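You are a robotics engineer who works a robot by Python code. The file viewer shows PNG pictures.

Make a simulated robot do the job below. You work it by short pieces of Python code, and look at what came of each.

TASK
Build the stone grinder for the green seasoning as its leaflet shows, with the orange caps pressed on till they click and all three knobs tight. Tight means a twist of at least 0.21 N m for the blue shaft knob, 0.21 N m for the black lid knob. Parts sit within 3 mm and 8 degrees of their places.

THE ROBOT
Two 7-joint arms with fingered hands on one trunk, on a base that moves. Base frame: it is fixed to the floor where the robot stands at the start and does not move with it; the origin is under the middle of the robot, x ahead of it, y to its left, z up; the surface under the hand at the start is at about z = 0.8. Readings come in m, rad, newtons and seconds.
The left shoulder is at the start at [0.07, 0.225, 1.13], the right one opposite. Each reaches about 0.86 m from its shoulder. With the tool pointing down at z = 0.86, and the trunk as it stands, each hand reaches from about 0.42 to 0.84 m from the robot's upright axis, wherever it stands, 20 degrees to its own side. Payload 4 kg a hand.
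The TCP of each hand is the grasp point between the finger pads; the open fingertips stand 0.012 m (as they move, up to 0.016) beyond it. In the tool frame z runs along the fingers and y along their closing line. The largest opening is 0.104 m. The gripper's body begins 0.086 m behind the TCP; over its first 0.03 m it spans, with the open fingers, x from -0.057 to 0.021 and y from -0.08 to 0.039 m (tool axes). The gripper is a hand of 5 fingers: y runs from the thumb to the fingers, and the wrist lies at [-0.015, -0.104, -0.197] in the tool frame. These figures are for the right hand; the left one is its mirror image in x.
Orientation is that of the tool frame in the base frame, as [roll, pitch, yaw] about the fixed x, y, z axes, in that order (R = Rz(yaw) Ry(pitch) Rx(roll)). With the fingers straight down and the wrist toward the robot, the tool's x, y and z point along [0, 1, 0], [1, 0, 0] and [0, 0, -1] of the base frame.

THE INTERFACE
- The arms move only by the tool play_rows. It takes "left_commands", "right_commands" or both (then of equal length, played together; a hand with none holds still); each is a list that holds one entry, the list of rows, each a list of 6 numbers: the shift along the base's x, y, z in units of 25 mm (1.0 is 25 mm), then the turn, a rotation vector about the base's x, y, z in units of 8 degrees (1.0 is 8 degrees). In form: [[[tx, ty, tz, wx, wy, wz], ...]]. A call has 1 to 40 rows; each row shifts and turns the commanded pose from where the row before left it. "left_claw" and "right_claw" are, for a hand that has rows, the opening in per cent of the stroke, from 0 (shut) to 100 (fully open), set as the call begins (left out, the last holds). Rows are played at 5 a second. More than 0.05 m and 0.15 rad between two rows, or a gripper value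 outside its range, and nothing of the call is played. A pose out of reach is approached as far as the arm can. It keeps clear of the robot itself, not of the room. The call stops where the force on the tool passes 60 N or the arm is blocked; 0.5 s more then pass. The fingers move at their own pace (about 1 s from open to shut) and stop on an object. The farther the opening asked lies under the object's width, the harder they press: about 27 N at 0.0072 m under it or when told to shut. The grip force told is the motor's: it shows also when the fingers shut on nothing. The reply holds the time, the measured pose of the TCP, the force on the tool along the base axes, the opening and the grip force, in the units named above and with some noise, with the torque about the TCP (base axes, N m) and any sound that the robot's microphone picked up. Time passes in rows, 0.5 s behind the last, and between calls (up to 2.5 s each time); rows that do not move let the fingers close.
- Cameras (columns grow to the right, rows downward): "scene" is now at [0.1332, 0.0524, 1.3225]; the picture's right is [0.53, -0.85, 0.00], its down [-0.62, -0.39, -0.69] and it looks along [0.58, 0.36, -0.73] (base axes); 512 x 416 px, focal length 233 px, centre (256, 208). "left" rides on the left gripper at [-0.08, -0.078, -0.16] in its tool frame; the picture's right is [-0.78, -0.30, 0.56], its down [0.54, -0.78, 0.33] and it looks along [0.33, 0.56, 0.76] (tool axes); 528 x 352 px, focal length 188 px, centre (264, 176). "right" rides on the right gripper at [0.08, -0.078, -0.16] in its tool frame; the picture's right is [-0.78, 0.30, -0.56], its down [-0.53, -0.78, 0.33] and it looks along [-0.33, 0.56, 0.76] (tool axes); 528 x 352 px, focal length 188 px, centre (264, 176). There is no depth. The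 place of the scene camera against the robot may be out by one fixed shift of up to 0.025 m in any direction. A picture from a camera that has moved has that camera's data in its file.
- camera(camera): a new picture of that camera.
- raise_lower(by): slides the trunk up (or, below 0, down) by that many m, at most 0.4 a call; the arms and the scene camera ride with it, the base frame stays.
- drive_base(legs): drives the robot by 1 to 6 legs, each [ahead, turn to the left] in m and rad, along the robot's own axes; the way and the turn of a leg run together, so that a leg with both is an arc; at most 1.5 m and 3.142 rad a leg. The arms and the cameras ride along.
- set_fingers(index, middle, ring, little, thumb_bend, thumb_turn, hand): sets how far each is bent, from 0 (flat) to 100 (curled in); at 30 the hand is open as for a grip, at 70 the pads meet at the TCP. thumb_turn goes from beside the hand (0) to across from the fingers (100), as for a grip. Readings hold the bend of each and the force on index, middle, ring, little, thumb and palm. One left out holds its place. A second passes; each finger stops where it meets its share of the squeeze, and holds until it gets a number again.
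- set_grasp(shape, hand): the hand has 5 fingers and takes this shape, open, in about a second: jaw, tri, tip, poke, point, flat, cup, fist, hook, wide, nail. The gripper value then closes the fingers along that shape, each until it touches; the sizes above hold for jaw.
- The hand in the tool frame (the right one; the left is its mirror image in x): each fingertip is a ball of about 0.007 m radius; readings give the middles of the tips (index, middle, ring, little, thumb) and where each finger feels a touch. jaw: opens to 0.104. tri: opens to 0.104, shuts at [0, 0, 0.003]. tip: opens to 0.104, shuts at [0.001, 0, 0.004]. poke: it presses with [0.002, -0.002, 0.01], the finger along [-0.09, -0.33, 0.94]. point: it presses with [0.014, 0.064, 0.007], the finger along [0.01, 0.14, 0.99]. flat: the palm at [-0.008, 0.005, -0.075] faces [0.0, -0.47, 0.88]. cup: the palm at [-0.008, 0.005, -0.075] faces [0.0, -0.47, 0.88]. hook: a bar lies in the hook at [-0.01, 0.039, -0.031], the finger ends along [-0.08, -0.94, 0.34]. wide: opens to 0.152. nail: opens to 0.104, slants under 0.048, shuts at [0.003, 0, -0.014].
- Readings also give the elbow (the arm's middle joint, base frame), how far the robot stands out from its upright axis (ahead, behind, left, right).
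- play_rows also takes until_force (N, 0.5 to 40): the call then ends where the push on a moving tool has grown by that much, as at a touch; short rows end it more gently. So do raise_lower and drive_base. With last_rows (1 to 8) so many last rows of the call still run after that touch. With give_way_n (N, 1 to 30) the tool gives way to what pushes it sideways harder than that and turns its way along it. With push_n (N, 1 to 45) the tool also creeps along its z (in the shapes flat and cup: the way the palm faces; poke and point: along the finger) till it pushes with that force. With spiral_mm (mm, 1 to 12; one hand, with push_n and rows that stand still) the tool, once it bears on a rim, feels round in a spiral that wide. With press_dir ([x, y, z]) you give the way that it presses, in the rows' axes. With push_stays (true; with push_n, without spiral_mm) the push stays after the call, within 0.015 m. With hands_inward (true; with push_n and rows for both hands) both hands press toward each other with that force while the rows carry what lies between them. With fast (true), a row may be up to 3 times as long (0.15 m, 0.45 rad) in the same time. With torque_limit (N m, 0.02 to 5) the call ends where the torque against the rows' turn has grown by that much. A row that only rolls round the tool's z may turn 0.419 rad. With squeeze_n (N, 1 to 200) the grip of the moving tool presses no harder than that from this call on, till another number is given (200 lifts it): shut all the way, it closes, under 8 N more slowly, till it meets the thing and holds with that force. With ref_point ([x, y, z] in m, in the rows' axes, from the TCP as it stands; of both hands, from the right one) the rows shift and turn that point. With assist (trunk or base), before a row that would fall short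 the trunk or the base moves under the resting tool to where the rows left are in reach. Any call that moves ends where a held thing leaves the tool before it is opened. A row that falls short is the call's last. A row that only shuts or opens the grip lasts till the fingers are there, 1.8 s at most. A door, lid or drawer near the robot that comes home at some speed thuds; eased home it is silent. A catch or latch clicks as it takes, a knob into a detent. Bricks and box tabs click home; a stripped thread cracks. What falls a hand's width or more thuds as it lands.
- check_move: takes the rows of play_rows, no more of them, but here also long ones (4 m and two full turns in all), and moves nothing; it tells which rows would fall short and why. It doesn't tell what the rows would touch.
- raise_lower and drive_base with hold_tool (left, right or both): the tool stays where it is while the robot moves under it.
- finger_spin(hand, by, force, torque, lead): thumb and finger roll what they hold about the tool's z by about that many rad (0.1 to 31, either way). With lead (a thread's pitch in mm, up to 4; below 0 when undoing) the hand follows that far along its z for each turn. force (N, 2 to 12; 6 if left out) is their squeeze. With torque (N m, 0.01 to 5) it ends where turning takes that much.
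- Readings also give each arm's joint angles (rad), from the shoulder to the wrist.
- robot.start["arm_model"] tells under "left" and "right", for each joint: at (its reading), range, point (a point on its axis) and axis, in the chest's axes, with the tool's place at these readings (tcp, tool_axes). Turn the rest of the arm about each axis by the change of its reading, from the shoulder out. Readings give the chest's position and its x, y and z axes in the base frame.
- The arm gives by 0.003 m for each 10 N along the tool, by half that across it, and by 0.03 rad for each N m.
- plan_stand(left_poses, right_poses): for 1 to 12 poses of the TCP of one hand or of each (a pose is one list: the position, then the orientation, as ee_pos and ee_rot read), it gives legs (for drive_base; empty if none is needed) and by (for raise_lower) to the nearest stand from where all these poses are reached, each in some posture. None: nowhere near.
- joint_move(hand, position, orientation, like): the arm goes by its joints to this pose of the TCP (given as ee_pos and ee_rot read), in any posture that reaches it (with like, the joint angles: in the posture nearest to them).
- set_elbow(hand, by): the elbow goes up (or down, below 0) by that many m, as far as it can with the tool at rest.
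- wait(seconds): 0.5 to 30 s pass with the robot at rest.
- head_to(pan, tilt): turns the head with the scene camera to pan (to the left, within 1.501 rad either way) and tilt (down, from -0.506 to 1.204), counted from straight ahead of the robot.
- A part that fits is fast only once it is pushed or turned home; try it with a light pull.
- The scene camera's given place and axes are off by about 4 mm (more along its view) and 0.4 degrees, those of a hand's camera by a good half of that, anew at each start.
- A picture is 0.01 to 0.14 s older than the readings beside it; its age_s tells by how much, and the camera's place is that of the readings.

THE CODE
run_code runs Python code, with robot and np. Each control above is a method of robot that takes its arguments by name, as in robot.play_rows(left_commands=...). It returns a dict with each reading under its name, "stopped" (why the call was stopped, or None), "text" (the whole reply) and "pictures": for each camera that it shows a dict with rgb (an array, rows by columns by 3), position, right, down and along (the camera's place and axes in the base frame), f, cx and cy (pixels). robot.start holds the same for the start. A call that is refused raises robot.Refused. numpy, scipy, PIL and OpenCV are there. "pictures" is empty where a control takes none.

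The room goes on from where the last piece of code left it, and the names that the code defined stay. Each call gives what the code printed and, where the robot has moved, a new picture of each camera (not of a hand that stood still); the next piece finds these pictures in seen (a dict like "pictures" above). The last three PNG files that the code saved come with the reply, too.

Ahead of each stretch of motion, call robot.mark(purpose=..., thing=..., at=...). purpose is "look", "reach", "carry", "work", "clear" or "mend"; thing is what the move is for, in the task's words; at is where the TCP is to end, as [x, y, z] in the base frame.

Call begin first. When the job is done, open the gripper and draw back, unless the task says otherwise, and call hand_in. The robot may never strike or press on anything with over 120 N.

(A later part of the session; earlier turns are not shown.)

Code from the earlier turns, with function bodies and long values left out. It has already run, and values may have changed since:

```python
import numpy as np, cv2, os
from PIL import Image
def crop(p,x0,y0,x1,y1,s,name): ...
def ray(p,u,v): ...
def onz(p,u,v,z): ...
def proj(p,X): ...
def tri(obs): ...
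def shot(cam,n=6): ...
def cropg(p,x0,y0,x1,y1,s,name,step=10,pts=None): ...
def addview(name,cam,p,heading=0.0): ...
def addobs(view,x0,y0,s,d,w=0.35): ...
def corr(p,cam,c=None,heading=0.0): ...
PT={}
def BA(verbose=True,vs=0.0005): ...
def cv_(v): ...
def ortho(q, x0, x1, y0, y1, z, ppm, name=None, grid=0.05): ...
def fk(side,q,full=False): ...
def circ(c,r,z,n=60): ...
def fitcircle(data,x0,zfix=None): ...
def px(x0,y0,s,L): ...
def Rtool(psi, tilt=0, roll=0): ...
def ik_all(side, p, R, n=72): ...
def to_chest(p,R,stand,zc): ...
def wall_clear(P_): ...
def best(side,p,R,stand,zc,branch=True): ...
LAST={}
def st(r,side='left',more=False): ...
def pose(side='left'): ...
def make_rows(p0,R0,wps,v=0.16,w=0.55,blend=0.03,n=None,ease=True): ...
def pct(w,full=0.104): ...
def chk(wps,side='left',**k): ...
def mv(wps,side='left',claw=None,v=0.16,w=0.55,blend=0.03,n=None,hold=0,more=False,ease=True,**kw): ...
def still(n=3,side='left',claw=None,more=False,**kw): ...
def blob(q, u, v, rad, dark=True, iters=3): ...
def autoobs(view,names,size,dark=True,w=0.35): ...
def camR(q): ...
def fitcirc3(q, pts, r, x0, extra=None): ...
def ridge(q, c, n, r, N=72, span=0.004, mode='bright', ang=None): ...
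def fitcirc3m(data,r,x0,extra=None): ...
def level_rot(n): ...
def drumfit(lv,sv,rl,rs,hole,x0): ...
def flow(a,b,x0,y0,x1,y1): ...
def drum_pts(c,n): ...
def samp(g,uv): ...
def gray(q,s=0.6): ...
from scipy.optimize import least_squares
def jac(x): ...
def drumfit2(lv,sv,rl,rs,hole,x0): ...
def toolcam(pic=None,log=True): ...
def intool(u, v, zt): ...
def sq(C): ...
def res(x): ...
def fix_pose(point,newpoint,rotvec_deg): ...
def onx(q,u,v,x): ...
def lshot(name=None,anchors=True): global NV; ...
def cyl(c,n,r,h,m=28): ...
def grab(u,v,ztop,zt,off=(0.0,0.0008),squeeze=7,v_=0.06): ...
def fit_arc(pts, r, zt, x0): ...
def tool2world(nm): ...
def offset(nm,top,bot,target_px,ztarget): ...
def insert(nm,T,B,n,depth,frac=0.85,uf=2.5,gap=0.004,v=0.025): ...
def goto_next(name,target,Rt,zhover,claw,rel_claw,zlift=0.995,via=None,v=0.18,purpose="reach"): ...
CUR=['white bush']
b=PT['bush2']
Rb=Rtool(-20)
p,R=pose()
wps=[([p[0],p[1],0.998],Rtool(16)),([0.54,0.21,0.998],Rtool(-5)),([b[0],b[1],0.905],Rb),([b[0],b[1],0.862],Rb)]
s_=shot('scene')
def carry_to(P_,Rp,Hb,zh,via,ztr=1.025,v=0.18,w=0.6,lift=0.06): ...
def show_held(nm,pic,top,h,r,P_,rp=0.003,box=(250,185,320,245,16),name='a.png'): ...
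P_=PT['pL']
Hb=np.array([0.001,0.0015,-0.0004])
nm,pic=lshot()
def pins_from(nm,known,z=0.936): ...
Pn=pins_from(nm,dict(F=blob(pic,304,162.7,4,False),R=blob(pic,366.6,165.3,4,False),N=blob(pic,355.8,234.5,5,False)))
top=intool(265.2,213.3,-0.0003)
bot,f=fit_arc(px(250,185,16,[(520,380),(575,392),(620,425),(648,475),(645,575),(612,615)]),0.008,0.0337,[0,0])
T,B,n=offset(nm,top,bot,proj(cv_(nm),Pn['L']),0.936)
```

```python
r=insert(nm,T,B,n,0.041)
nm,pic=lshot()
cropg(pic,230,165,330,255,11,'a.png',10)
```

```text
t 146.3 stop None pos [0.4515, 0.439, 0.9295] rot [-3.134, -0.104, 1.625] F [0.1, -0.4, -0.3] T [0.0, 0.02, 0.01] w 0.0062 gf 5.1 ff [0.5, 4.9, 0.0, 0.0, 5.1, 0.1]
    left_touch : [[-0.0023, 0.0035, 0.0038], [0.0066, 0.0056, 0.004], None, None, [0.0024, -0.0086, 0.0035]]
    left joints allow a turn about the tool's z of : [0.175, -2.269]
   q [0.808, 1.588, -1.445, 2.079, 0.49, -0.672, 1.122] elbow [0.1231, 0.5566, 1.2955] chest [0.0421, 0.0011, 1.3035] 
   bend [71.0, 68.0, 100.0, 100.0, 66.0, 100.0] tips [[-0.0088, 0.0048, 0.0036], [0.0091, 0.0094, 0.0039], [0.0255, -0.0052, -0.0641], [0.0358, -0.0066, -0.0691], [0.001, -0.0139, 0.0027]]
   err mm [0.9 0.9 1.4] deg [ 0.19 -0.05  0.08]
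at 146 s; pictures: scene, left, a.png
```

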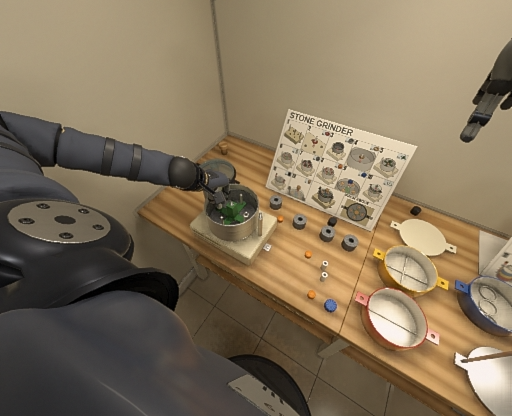

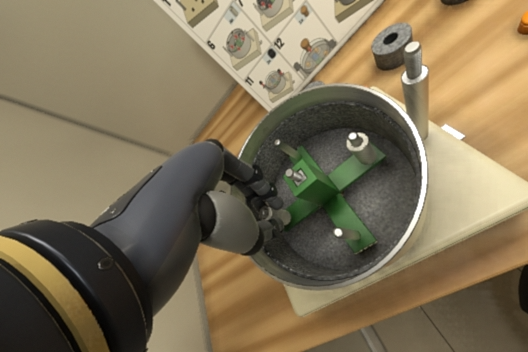

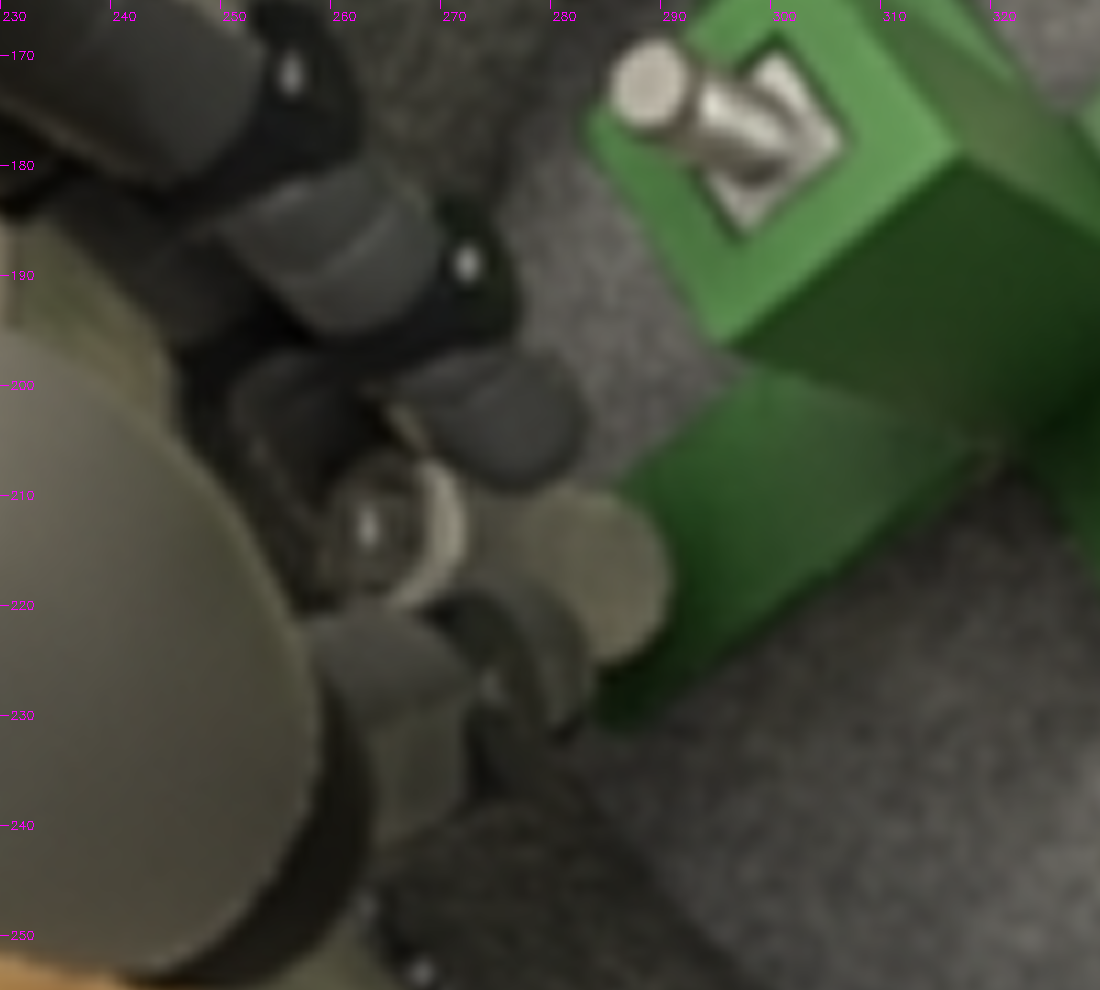

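```python
def release_and_go(old,new,b,Rb,zhover,zgrip,rel,claw,via,zup=0.998,Rup=None,v=0.18,w=0.6,nrel=1):
    p,R=pose()
    robot.mark(purpose="clear",thing=old,at=[float(p[0]),float(p[1]),zup])
    still(nrel,claw=rel)
    robot.mark(purpose="reach",thing=new,at=[float(b[0]),float(b[1]),zgrip])
    # straight out of the drum first, then on
    wps=[([p[0],p[1],0.965],None),([p[0],p[1],zup],Rup)]+via+[([b[0],b[1],zhover+0.045],Rb),([b[0],b[1],zhover],Rb)]
    rows=make_rows(*pose(),wps,v,w,0.025)
    c=robot.check_move(left_commands=[rows]); print(len(rows),c['text'].split('\n')[0][:300])
    if 'every row is in reach' not in c['text']: return None
    k=3  # the fingers open further only once they are out of the drum
    st(robot.play_rows(left_commands=[rows],left_claw=rel) if claw is None else robot.play_rows(left_commands=[rows],left_claw=claw),more=True)
    return LAST
b=PT['bush3']; Rb=Rtool(-70)
p,R=pose()
robot.mark(purpose="clear",thing="white bush",at=[float(p[0]),float(p[1]),0.995])
still(1,claw=pct(0.02))
robot.mark(purpose="reach",thing="white bush",at=[float(b[0]),float(b[1]),0.833])
wps=[([p[0],p[1],0.998],Rtool(0)),([0.51,0.21,0.998],Rtool(-45)),([b[0],b[1],0.905],Rb),([b[0],b[1],0.862],Rb)]
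chk(wps,v=0.18,w=0.6,blend=0.025)
r=mv(wps,claw=pct(0.029),v=0.18,w=0.6,blend=0.025,more=True)
nm,pic=lshot()
cropg(pic,240,170,330,260,12,'a.png',10,pts=proj(cv_(nm),cyl(b-[0,0,0.034],[0,0,1],0.008,0.034)))
uv=blob(pic,*proj(cv_(nm),b),5.5); print(uv)
```

```text
t 147.7 stop None pos [0.4515, 0.4391, 0.9298] rot [-3.134, -0.104, 1.625] F [0.4, 0.0, -0.9] T [0.01, 0.0, 0.02] w 0.0185 gf 0.0 ff [0.1, 0.0, 0.1, 0.0, 0.0, 0.0]
    left_mean force : [-0.09, 0.0, 0.03]
    right_mean force : [0.24, 0.25, 0.13]
    left joints allow a turn about the tool's z of : [0.175, -2.269]
17 rows; every row is in reach
t 151.6 stop None pos [0.5293, 0.079, 0.8609] rot [3.136, 0.002, 0.344] F [0.6, -1.0, -1.3] T [-0.01, 0.02, -0.04] w 0.0264 gf 0.1 ff [0.0, 0.1, 0.1, 0.0, 0.1, 0.0]
    left joints allow a turn about the tool's z of : [2.793, -2.443]
   q [0.911, 0.684, -1.417, 1.621, 1.29, -0.714, -0.398] elbow [0.3221, 0.4162, 1.1421] chest [0.0421, 0.0007, 1.3032] 
   bend [58.0, 59.0, 95.0, 96.0, 60.0, 100.0] tips [[-0.0082, 0.0218, 0.0046], [0.0084, 0.0218, 0.0036], [0.0245, -0.0067, -0.0549], [0.0357, -0.008, -0.0627], [-0.0001, -0.0221, 0.0033]]
   err mm [-0.3 -2.1 -1.1] deg [-0.34 -0.   -0.29]
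(np.float64(282.09811022454477), np.float64(219.72186400443374))
at 152 s; pictures: scene, left, a.png
```

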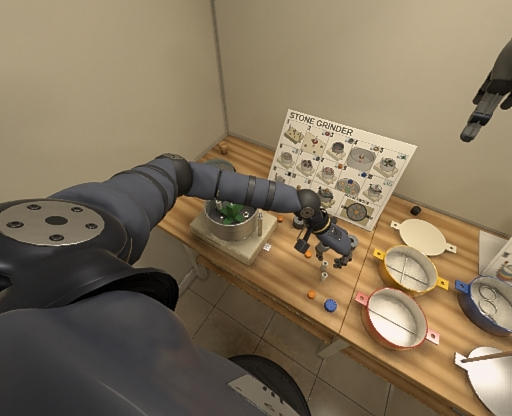

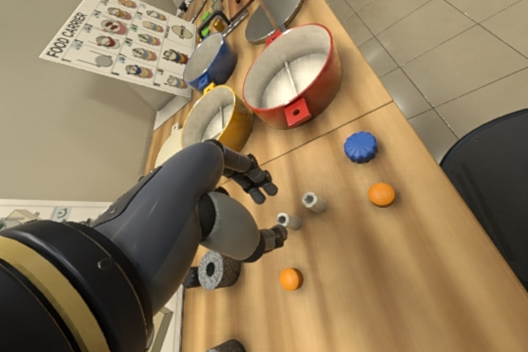

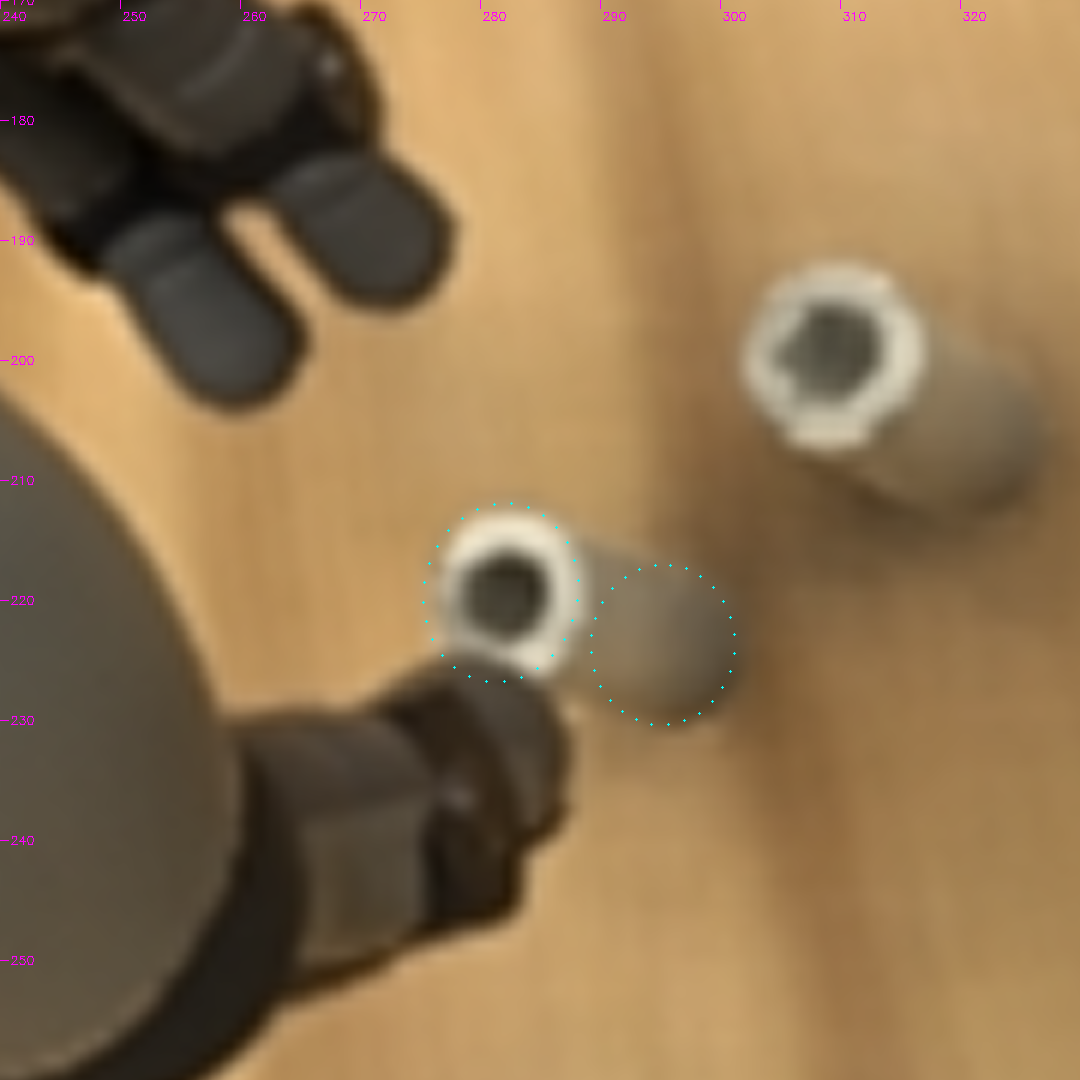

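```python
pic=shot('left',6)
cropg(pic,0,0,528,352,2.5,'a.png',50)
ps=shot('scene',6)
cropg(ps,0,0,512,416,2.5,'b.png',50)
pr=shot('right',6)
cropg(pr,0,0,528,352,2.5,'c.png',50)
```

```text
at 152 s; pictures: a.png, b.png, c.png
```

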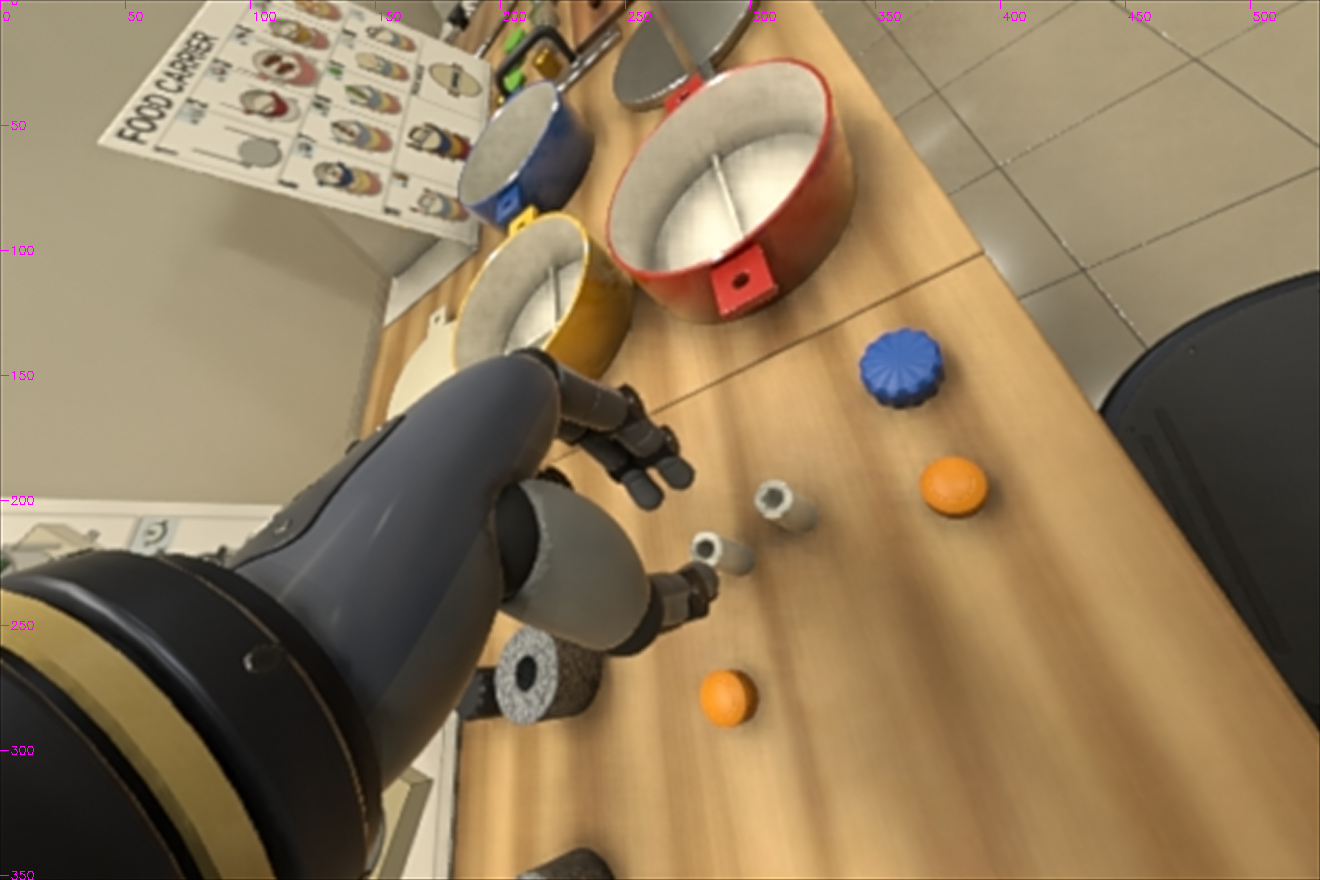

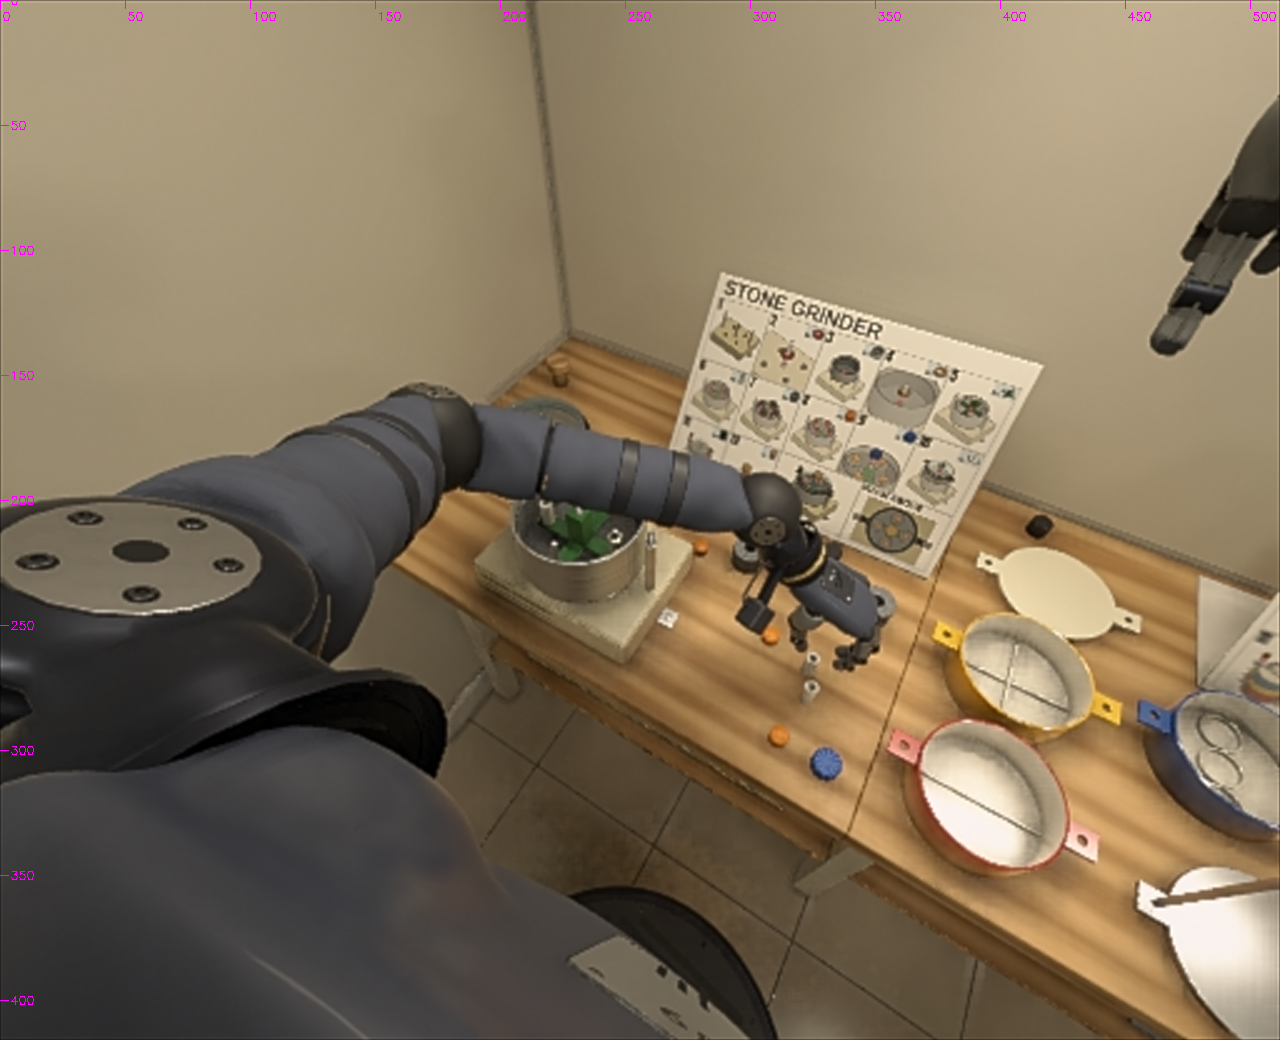

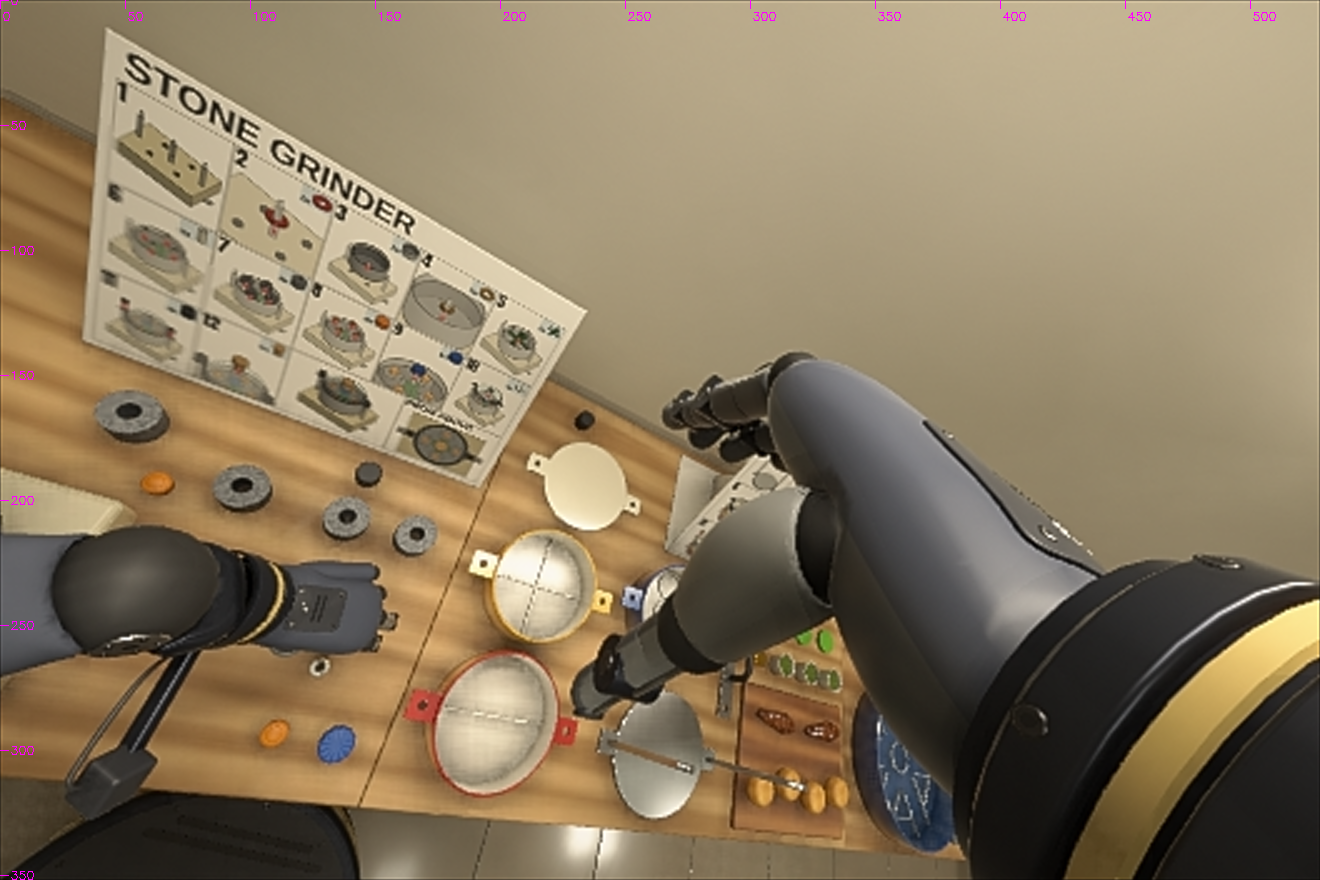

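```python
pr=shot('right',16); ps=shot('scene',16); pl=shot('left',12)
a=cropg(pr,110,105,210,200,7,None,20); b=cropg(ps,300,150,400,245,7,None,20)
Image.fromarray(np.hstack([a,b])).save('a.png')
cropg(pl,160,0,330,90,8,'b.png',20)
cropg(pr,260,220,400,352,8,'c.png',20)
```

```text
at 152 s; pictures: a.png, b.png, c.png
```

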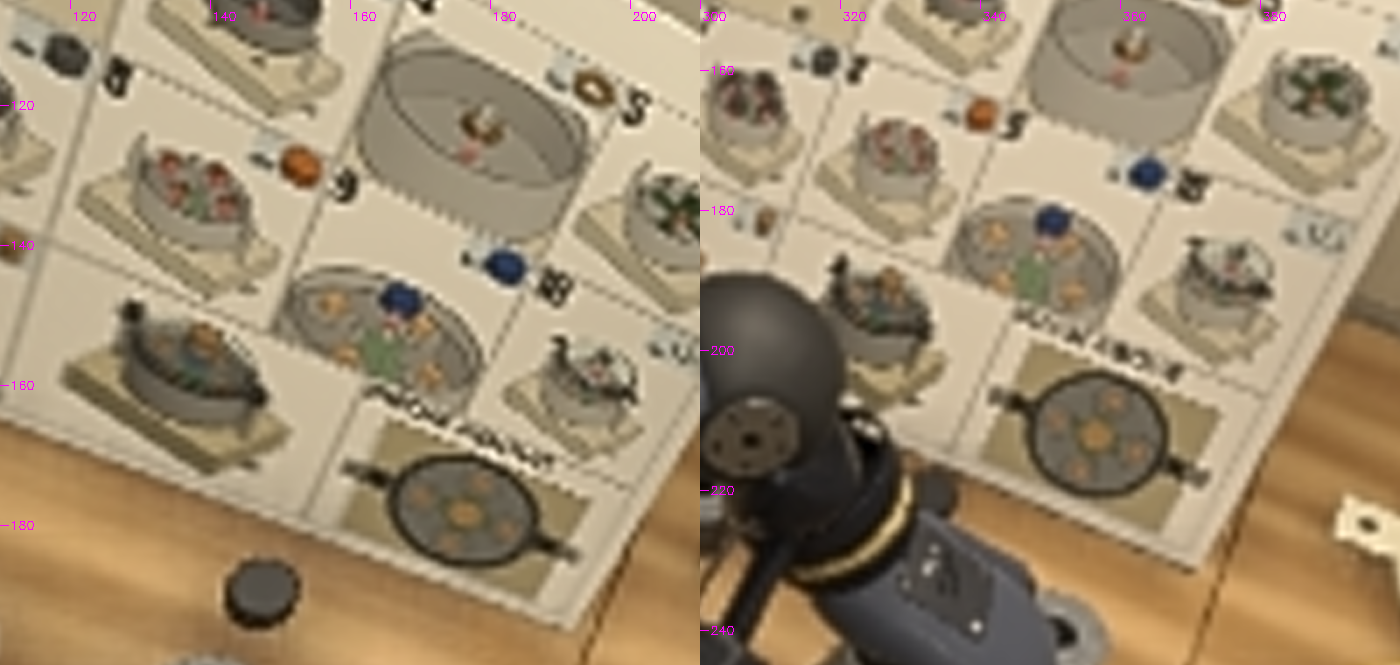

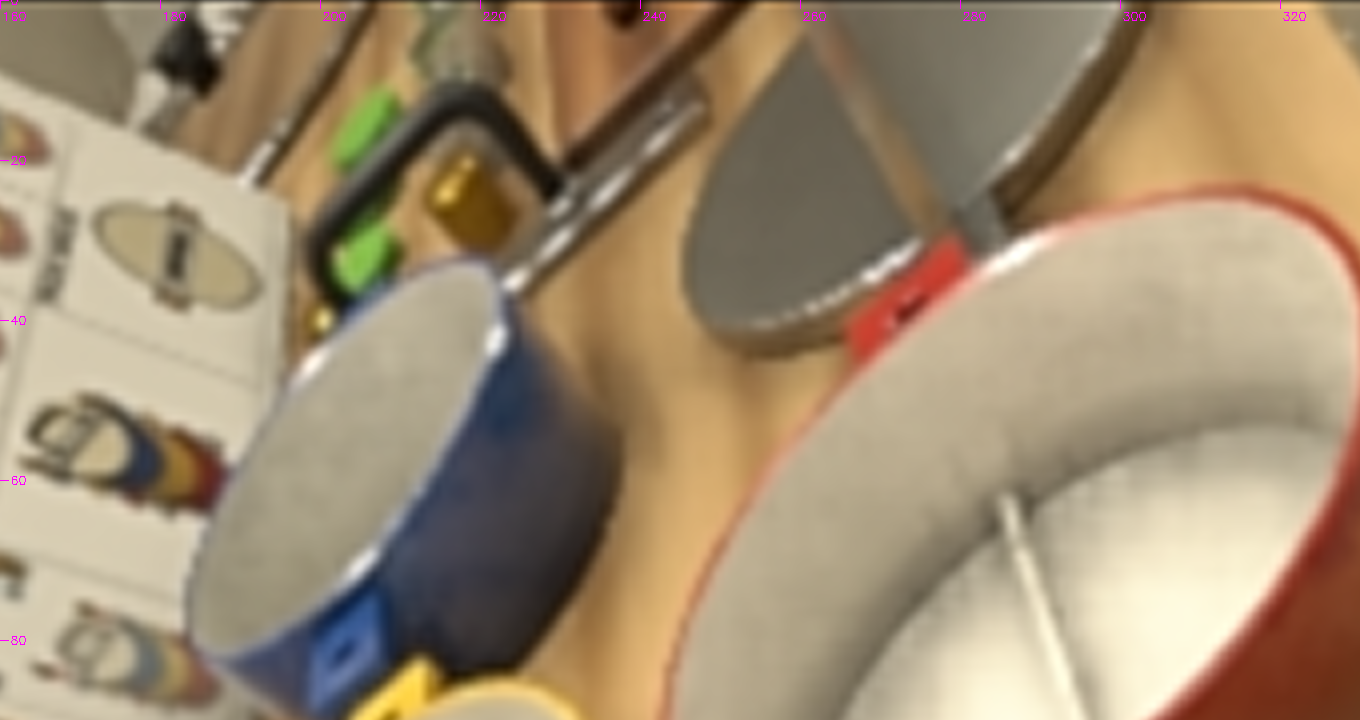

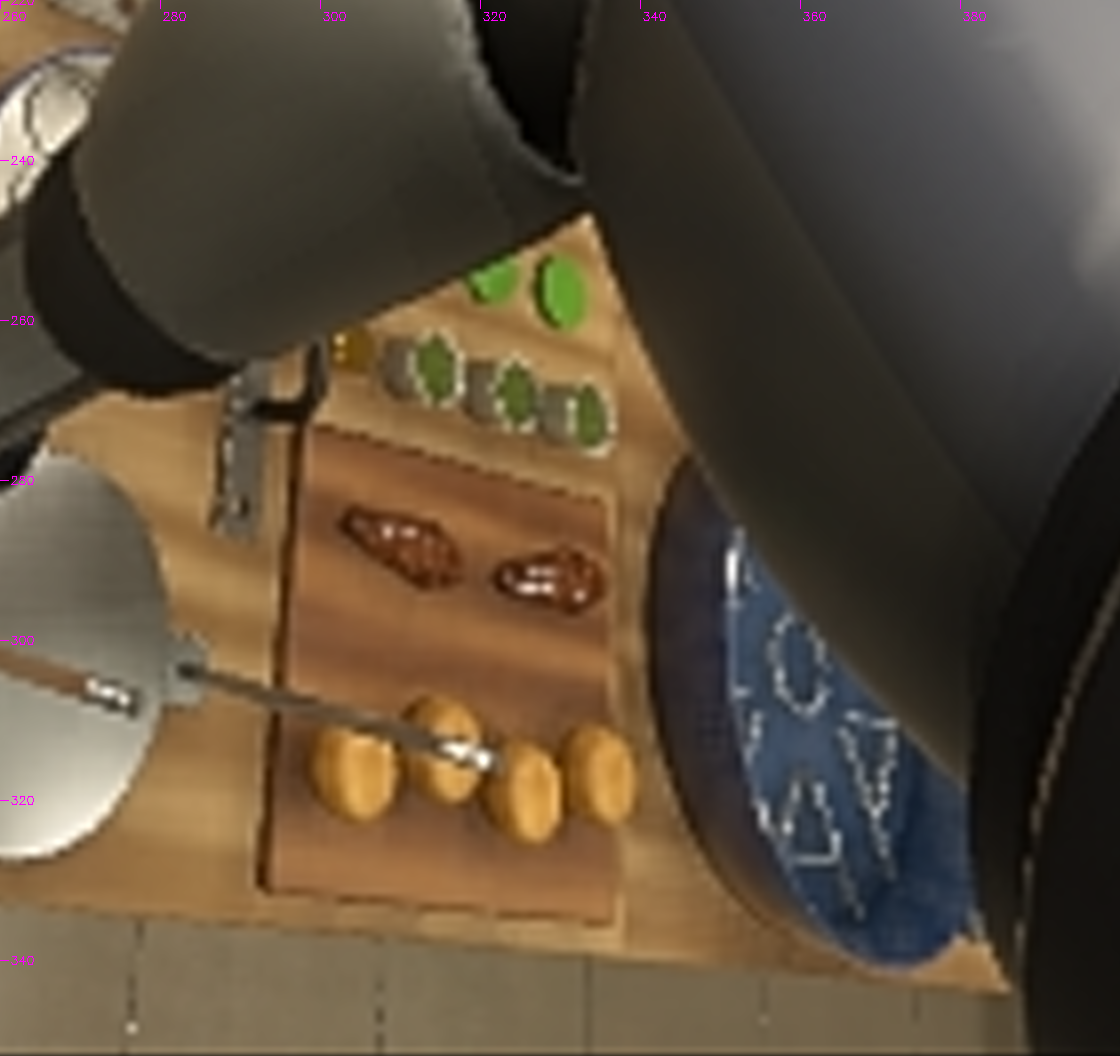

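```python
r=robot.camera(camera='left'); st(r)
def grab(u,v,ztop,zt,off=(0.0,0.0008),squeeze=7,v_=0.06,n=2):
    p,R=pose(); X=intool(u,v,p[2]-ztop); print('in tool',X)
    d=R@np.array([X[0]-off[0],X[1]-off[1],0]); dz=zt-p[2]
    mv([(p+d+[0,0,dz*0.35],None),(p+d+[0,0,dz],None)],v=v_,blend=0.005)
    return still(n,claw=0,squeeze_n=squeeze,more=True)
print(blob(pl,282.1,219.7,5))
print(LAST['left_ee_pos'],LAST['left_ee_rot'])
grab(282.1,219.7,0.834,0.8335,off=(0,0.001))
nm,pic=lshot(); cropg(pic,240,170,330,250,12,'a.png',10)
```

```text
t None stop None pos None rot None F None T None w None gf None ff None
    taken : 
(np.float64(282.1565442578106), np.float64(219.68688848094905))
[0.5293, 0.079, 0.8609] [3.136, 0.002, 0.344]
in tool [-0.0002 -0.0043  0.0269]
t 152.8 stop None pos [0.5276, 0.084, 0.8352] rot [3.136, 0.004, 0.344] F [0.6, 0.0, -0.2] T [-0.04, 0.02, -0.01] w 0.0264 gf 0.1 ff [0.0, 0.0, 0.0, 0.0, 0.0, 0.1]
    left joints allow a turn about the tool's z of : [2.618, -2.618]
   err mm [0.2 0.1 1.7] deg [-0.04  0.11 -0.  ]
t 154.5 stop None pos [0.5276, 0.0842, 0.8354] rot [3.136, 0.002, 0.344] F [-0.3, 0.1, -0.1] T [0.01, -0.02, 0.0] w 0.005 gf 5.8 ff [3.3, 3.8, 0.0, 0.0, 6.1, 0.0]
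    left_mean force : [0.2, -0.02, -0.03]
    left_touch : [[-0.0051, 0.007, 0.0039], [0.0047, 0.0075, 0.0032], None, None, [0.0008, -0.0062, 0.0038]]
    right_mean force : [0.01, 0.15, 0.15]
    left joints allow a turn about the tool's z of : [2.618, -2.618]
   q [0.869, 0.672, -1.424, 1.564, 1.304, -0.67, -0.459] elbow [0.3203, 0.416, 1.1323] chest [0.042, 0.0009, 1.3032] 
   bend [66.0, 67.0, 99.0, 100.0, 68.0, 100.0] tips [[-0.0094, 0.0114, 0.0045], [0.0097, 0.0109, 0.005], [0.0251, -0.0069, -0.0611], [0.0359, -0.0067, -0.0664], [0.0, -0.0108, 0.0026]]
at 155 s; pictures: scene, left, a.png
```

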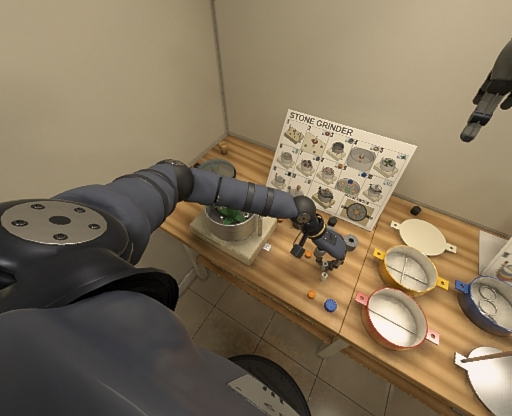

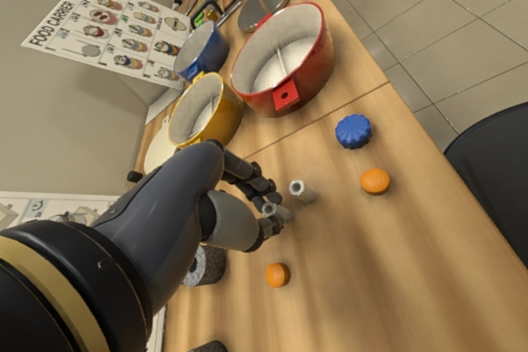

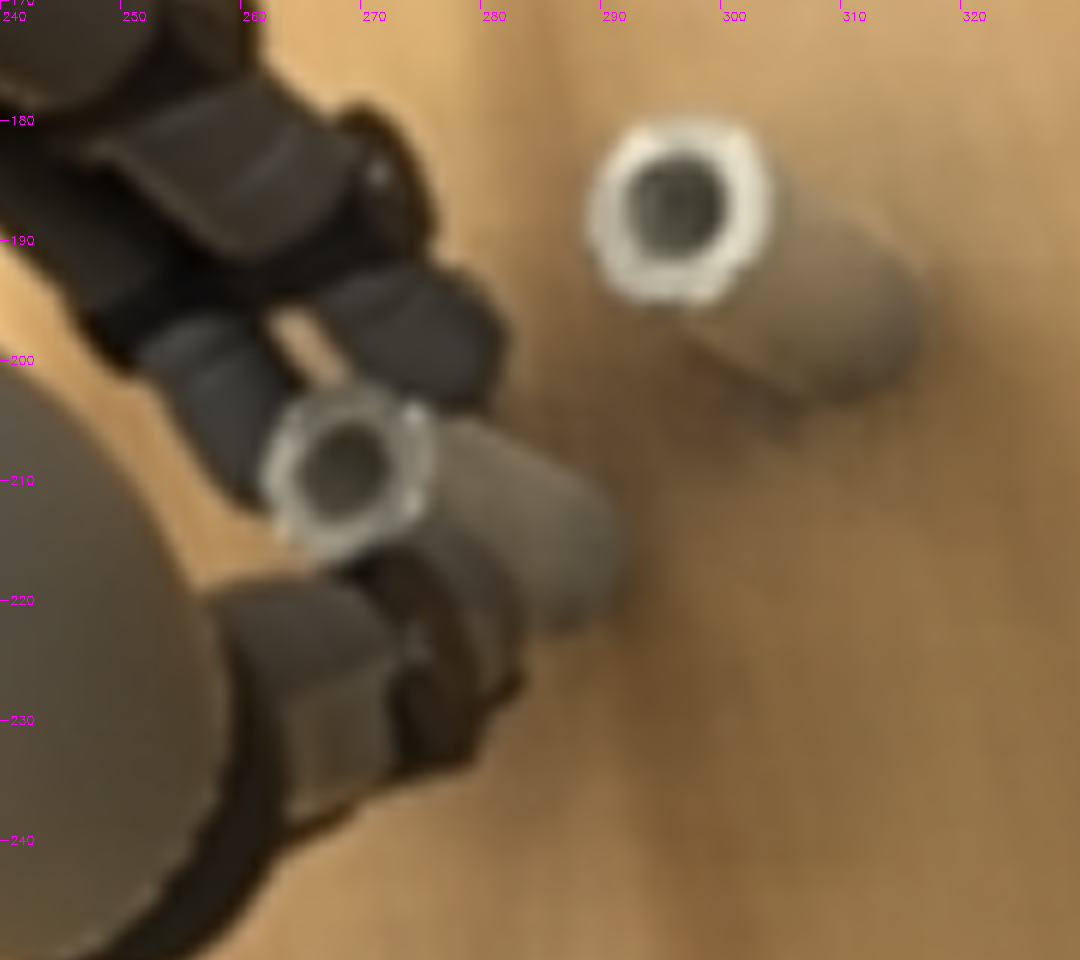

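```python
uv=blob(pic,268.8,208.7,5); print(uv,intool(*uv,0.001))
robot.mark(purpose='carry',thing='white bush',at=[0.5085,0.3974,0.928])
Rp=Rtool(-87)
carry_to(PT['pF'],Rp,[0.001,0.0015,0.001],0.992,[([0.52,0.22,1.025],None)])
nm,pic=lshot(); 
q=cv_(nm); print(proj(q,np.array([PT[k] for k in ['pF','pL','pN','pR','shaft']])))
cropg(pic,240,170,340,260,12,'a.png',10); cropg(pic,200,120,440,330,5,'b.png',20)
```

```text
(np.float64(268.9437104856802), np.float64(209.02651028464877)) [-0.0022  0.0021  0.001 ]
15 rows; every row is in reach
t 157.9 stop None pos [0.509, 0.4001, 0.9904] rot [-3.14, -0.002, 0.063] F [0.3, -0.6, -0.4] T [0.01, -0.01, 0.02] w 0.0049 gf 6.9 ff [3.4, 4.5, 0.0, 0.0, 7.0, 0.0]
    left_touch : [[-0.0054, 0.0056, 0.0039], [0.0063, 0.0061, 0.0038], None, None, [0.0003, -0.0054, 0.0025]]
    left joints allow a turn about the tool's z of : [1.92, -3.84]
   q [1.016, 1.267, -1.199, 1.45, 2.086, -1.292, -1.497] elbow [0.2119, 0.5319, 1.2454] chest [0.0392, -0.0005, 1.3018] 
   bend [68.0, 67.0, 100.0, 100.0, 68.0, 100.0] tips [[-0.0088, 0.0107, 0.0043], [0.0083, 0.0097, 0.0044], [0.0248, -0.0046, -0.065], [0.0367, -0.0055, -0.0696], [0.0003, -0.0123, 0.0031]]
   err mm [ 1.6  1.2 -1.6] deg [ 0.1  -0.11  0.61]
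[[292.2171 220.1214]
 [357.7721 238.427 ]
 [370.3562 167.711 ]
 [305.884  163.8732]
 [322.0304 190.7979]]
at 158 s; pictures: scene, left, a.png, b.png
```

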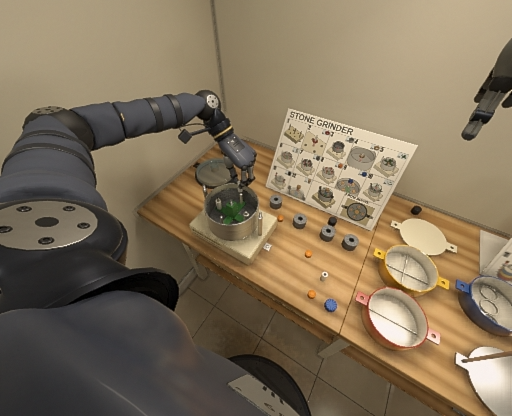

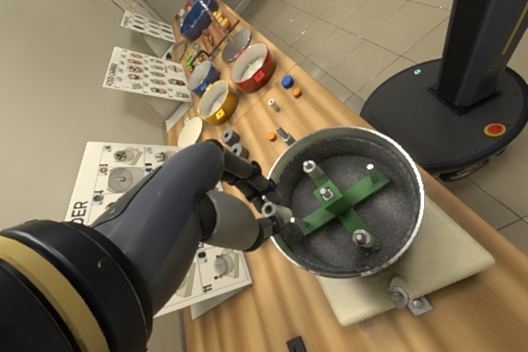

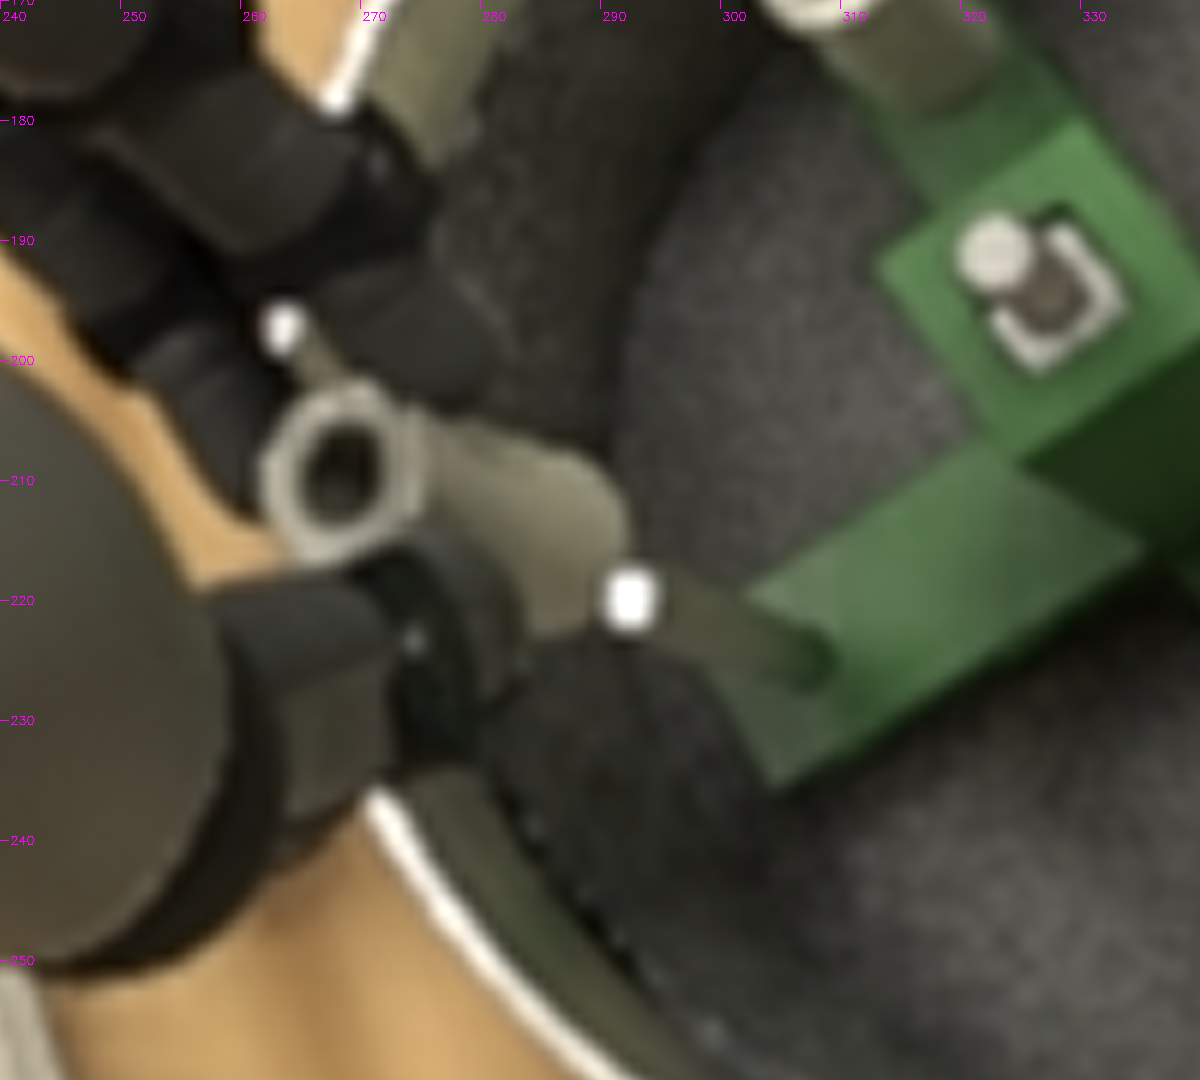

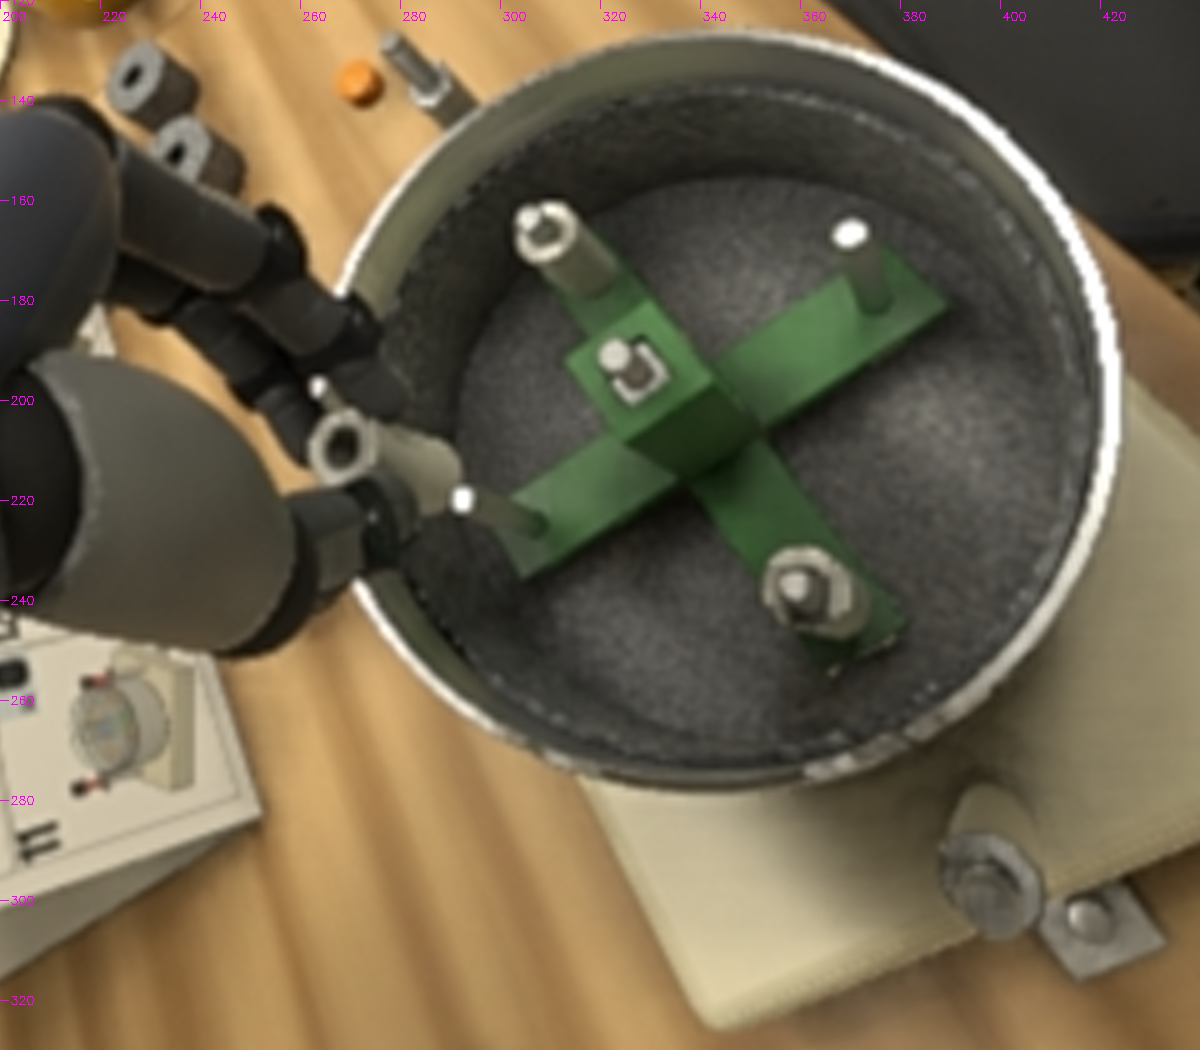

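```python
pic16=shot('left',16)
cropg(pic16,150,0,290,130,9,'b.png',20)
top=intool(268.5,209.2,0.001)
arc=px(240,170,12,[(570,452),(600,470),(622,500),(630,540),(590,622),(550,640)])
bot,res=fit_arc(arc,0.008,0.035,[0,0]); print(top,bot,res)
tp=blob(pic,292.5,220,4,dark=False); print(tp)
T,B,n=offset(nm,top,bot,tp,0.936)
pts=np.vstack([proj(toolcam(),cyl(top,bot-top,0.008,0.034)),[tp]])
cropg(pic16,250,190,310,240,20,'a.png',10,pts=pts)
```

```text
[-0.0017  0.0024  0.001 ] [-0.0033  0.001   0.035 ] [ 0.84  0.22 -0.08 -0.23  0.17  0.82]
(np.float64(292.548651151283), np.float64(219.8730150280174))
tool at [0.5095 0.3968 0.9895] reading [0.509, 0.4001, 0.9904] 
target [0.508  0.3973 0.936 ] bottom [0.5061 0.3956 0.9545] offset mm [  1.9   1.6 -18.5] lean deg [ 3.1 -2.2]
at 158 s; pictures: b.png, a.png
```

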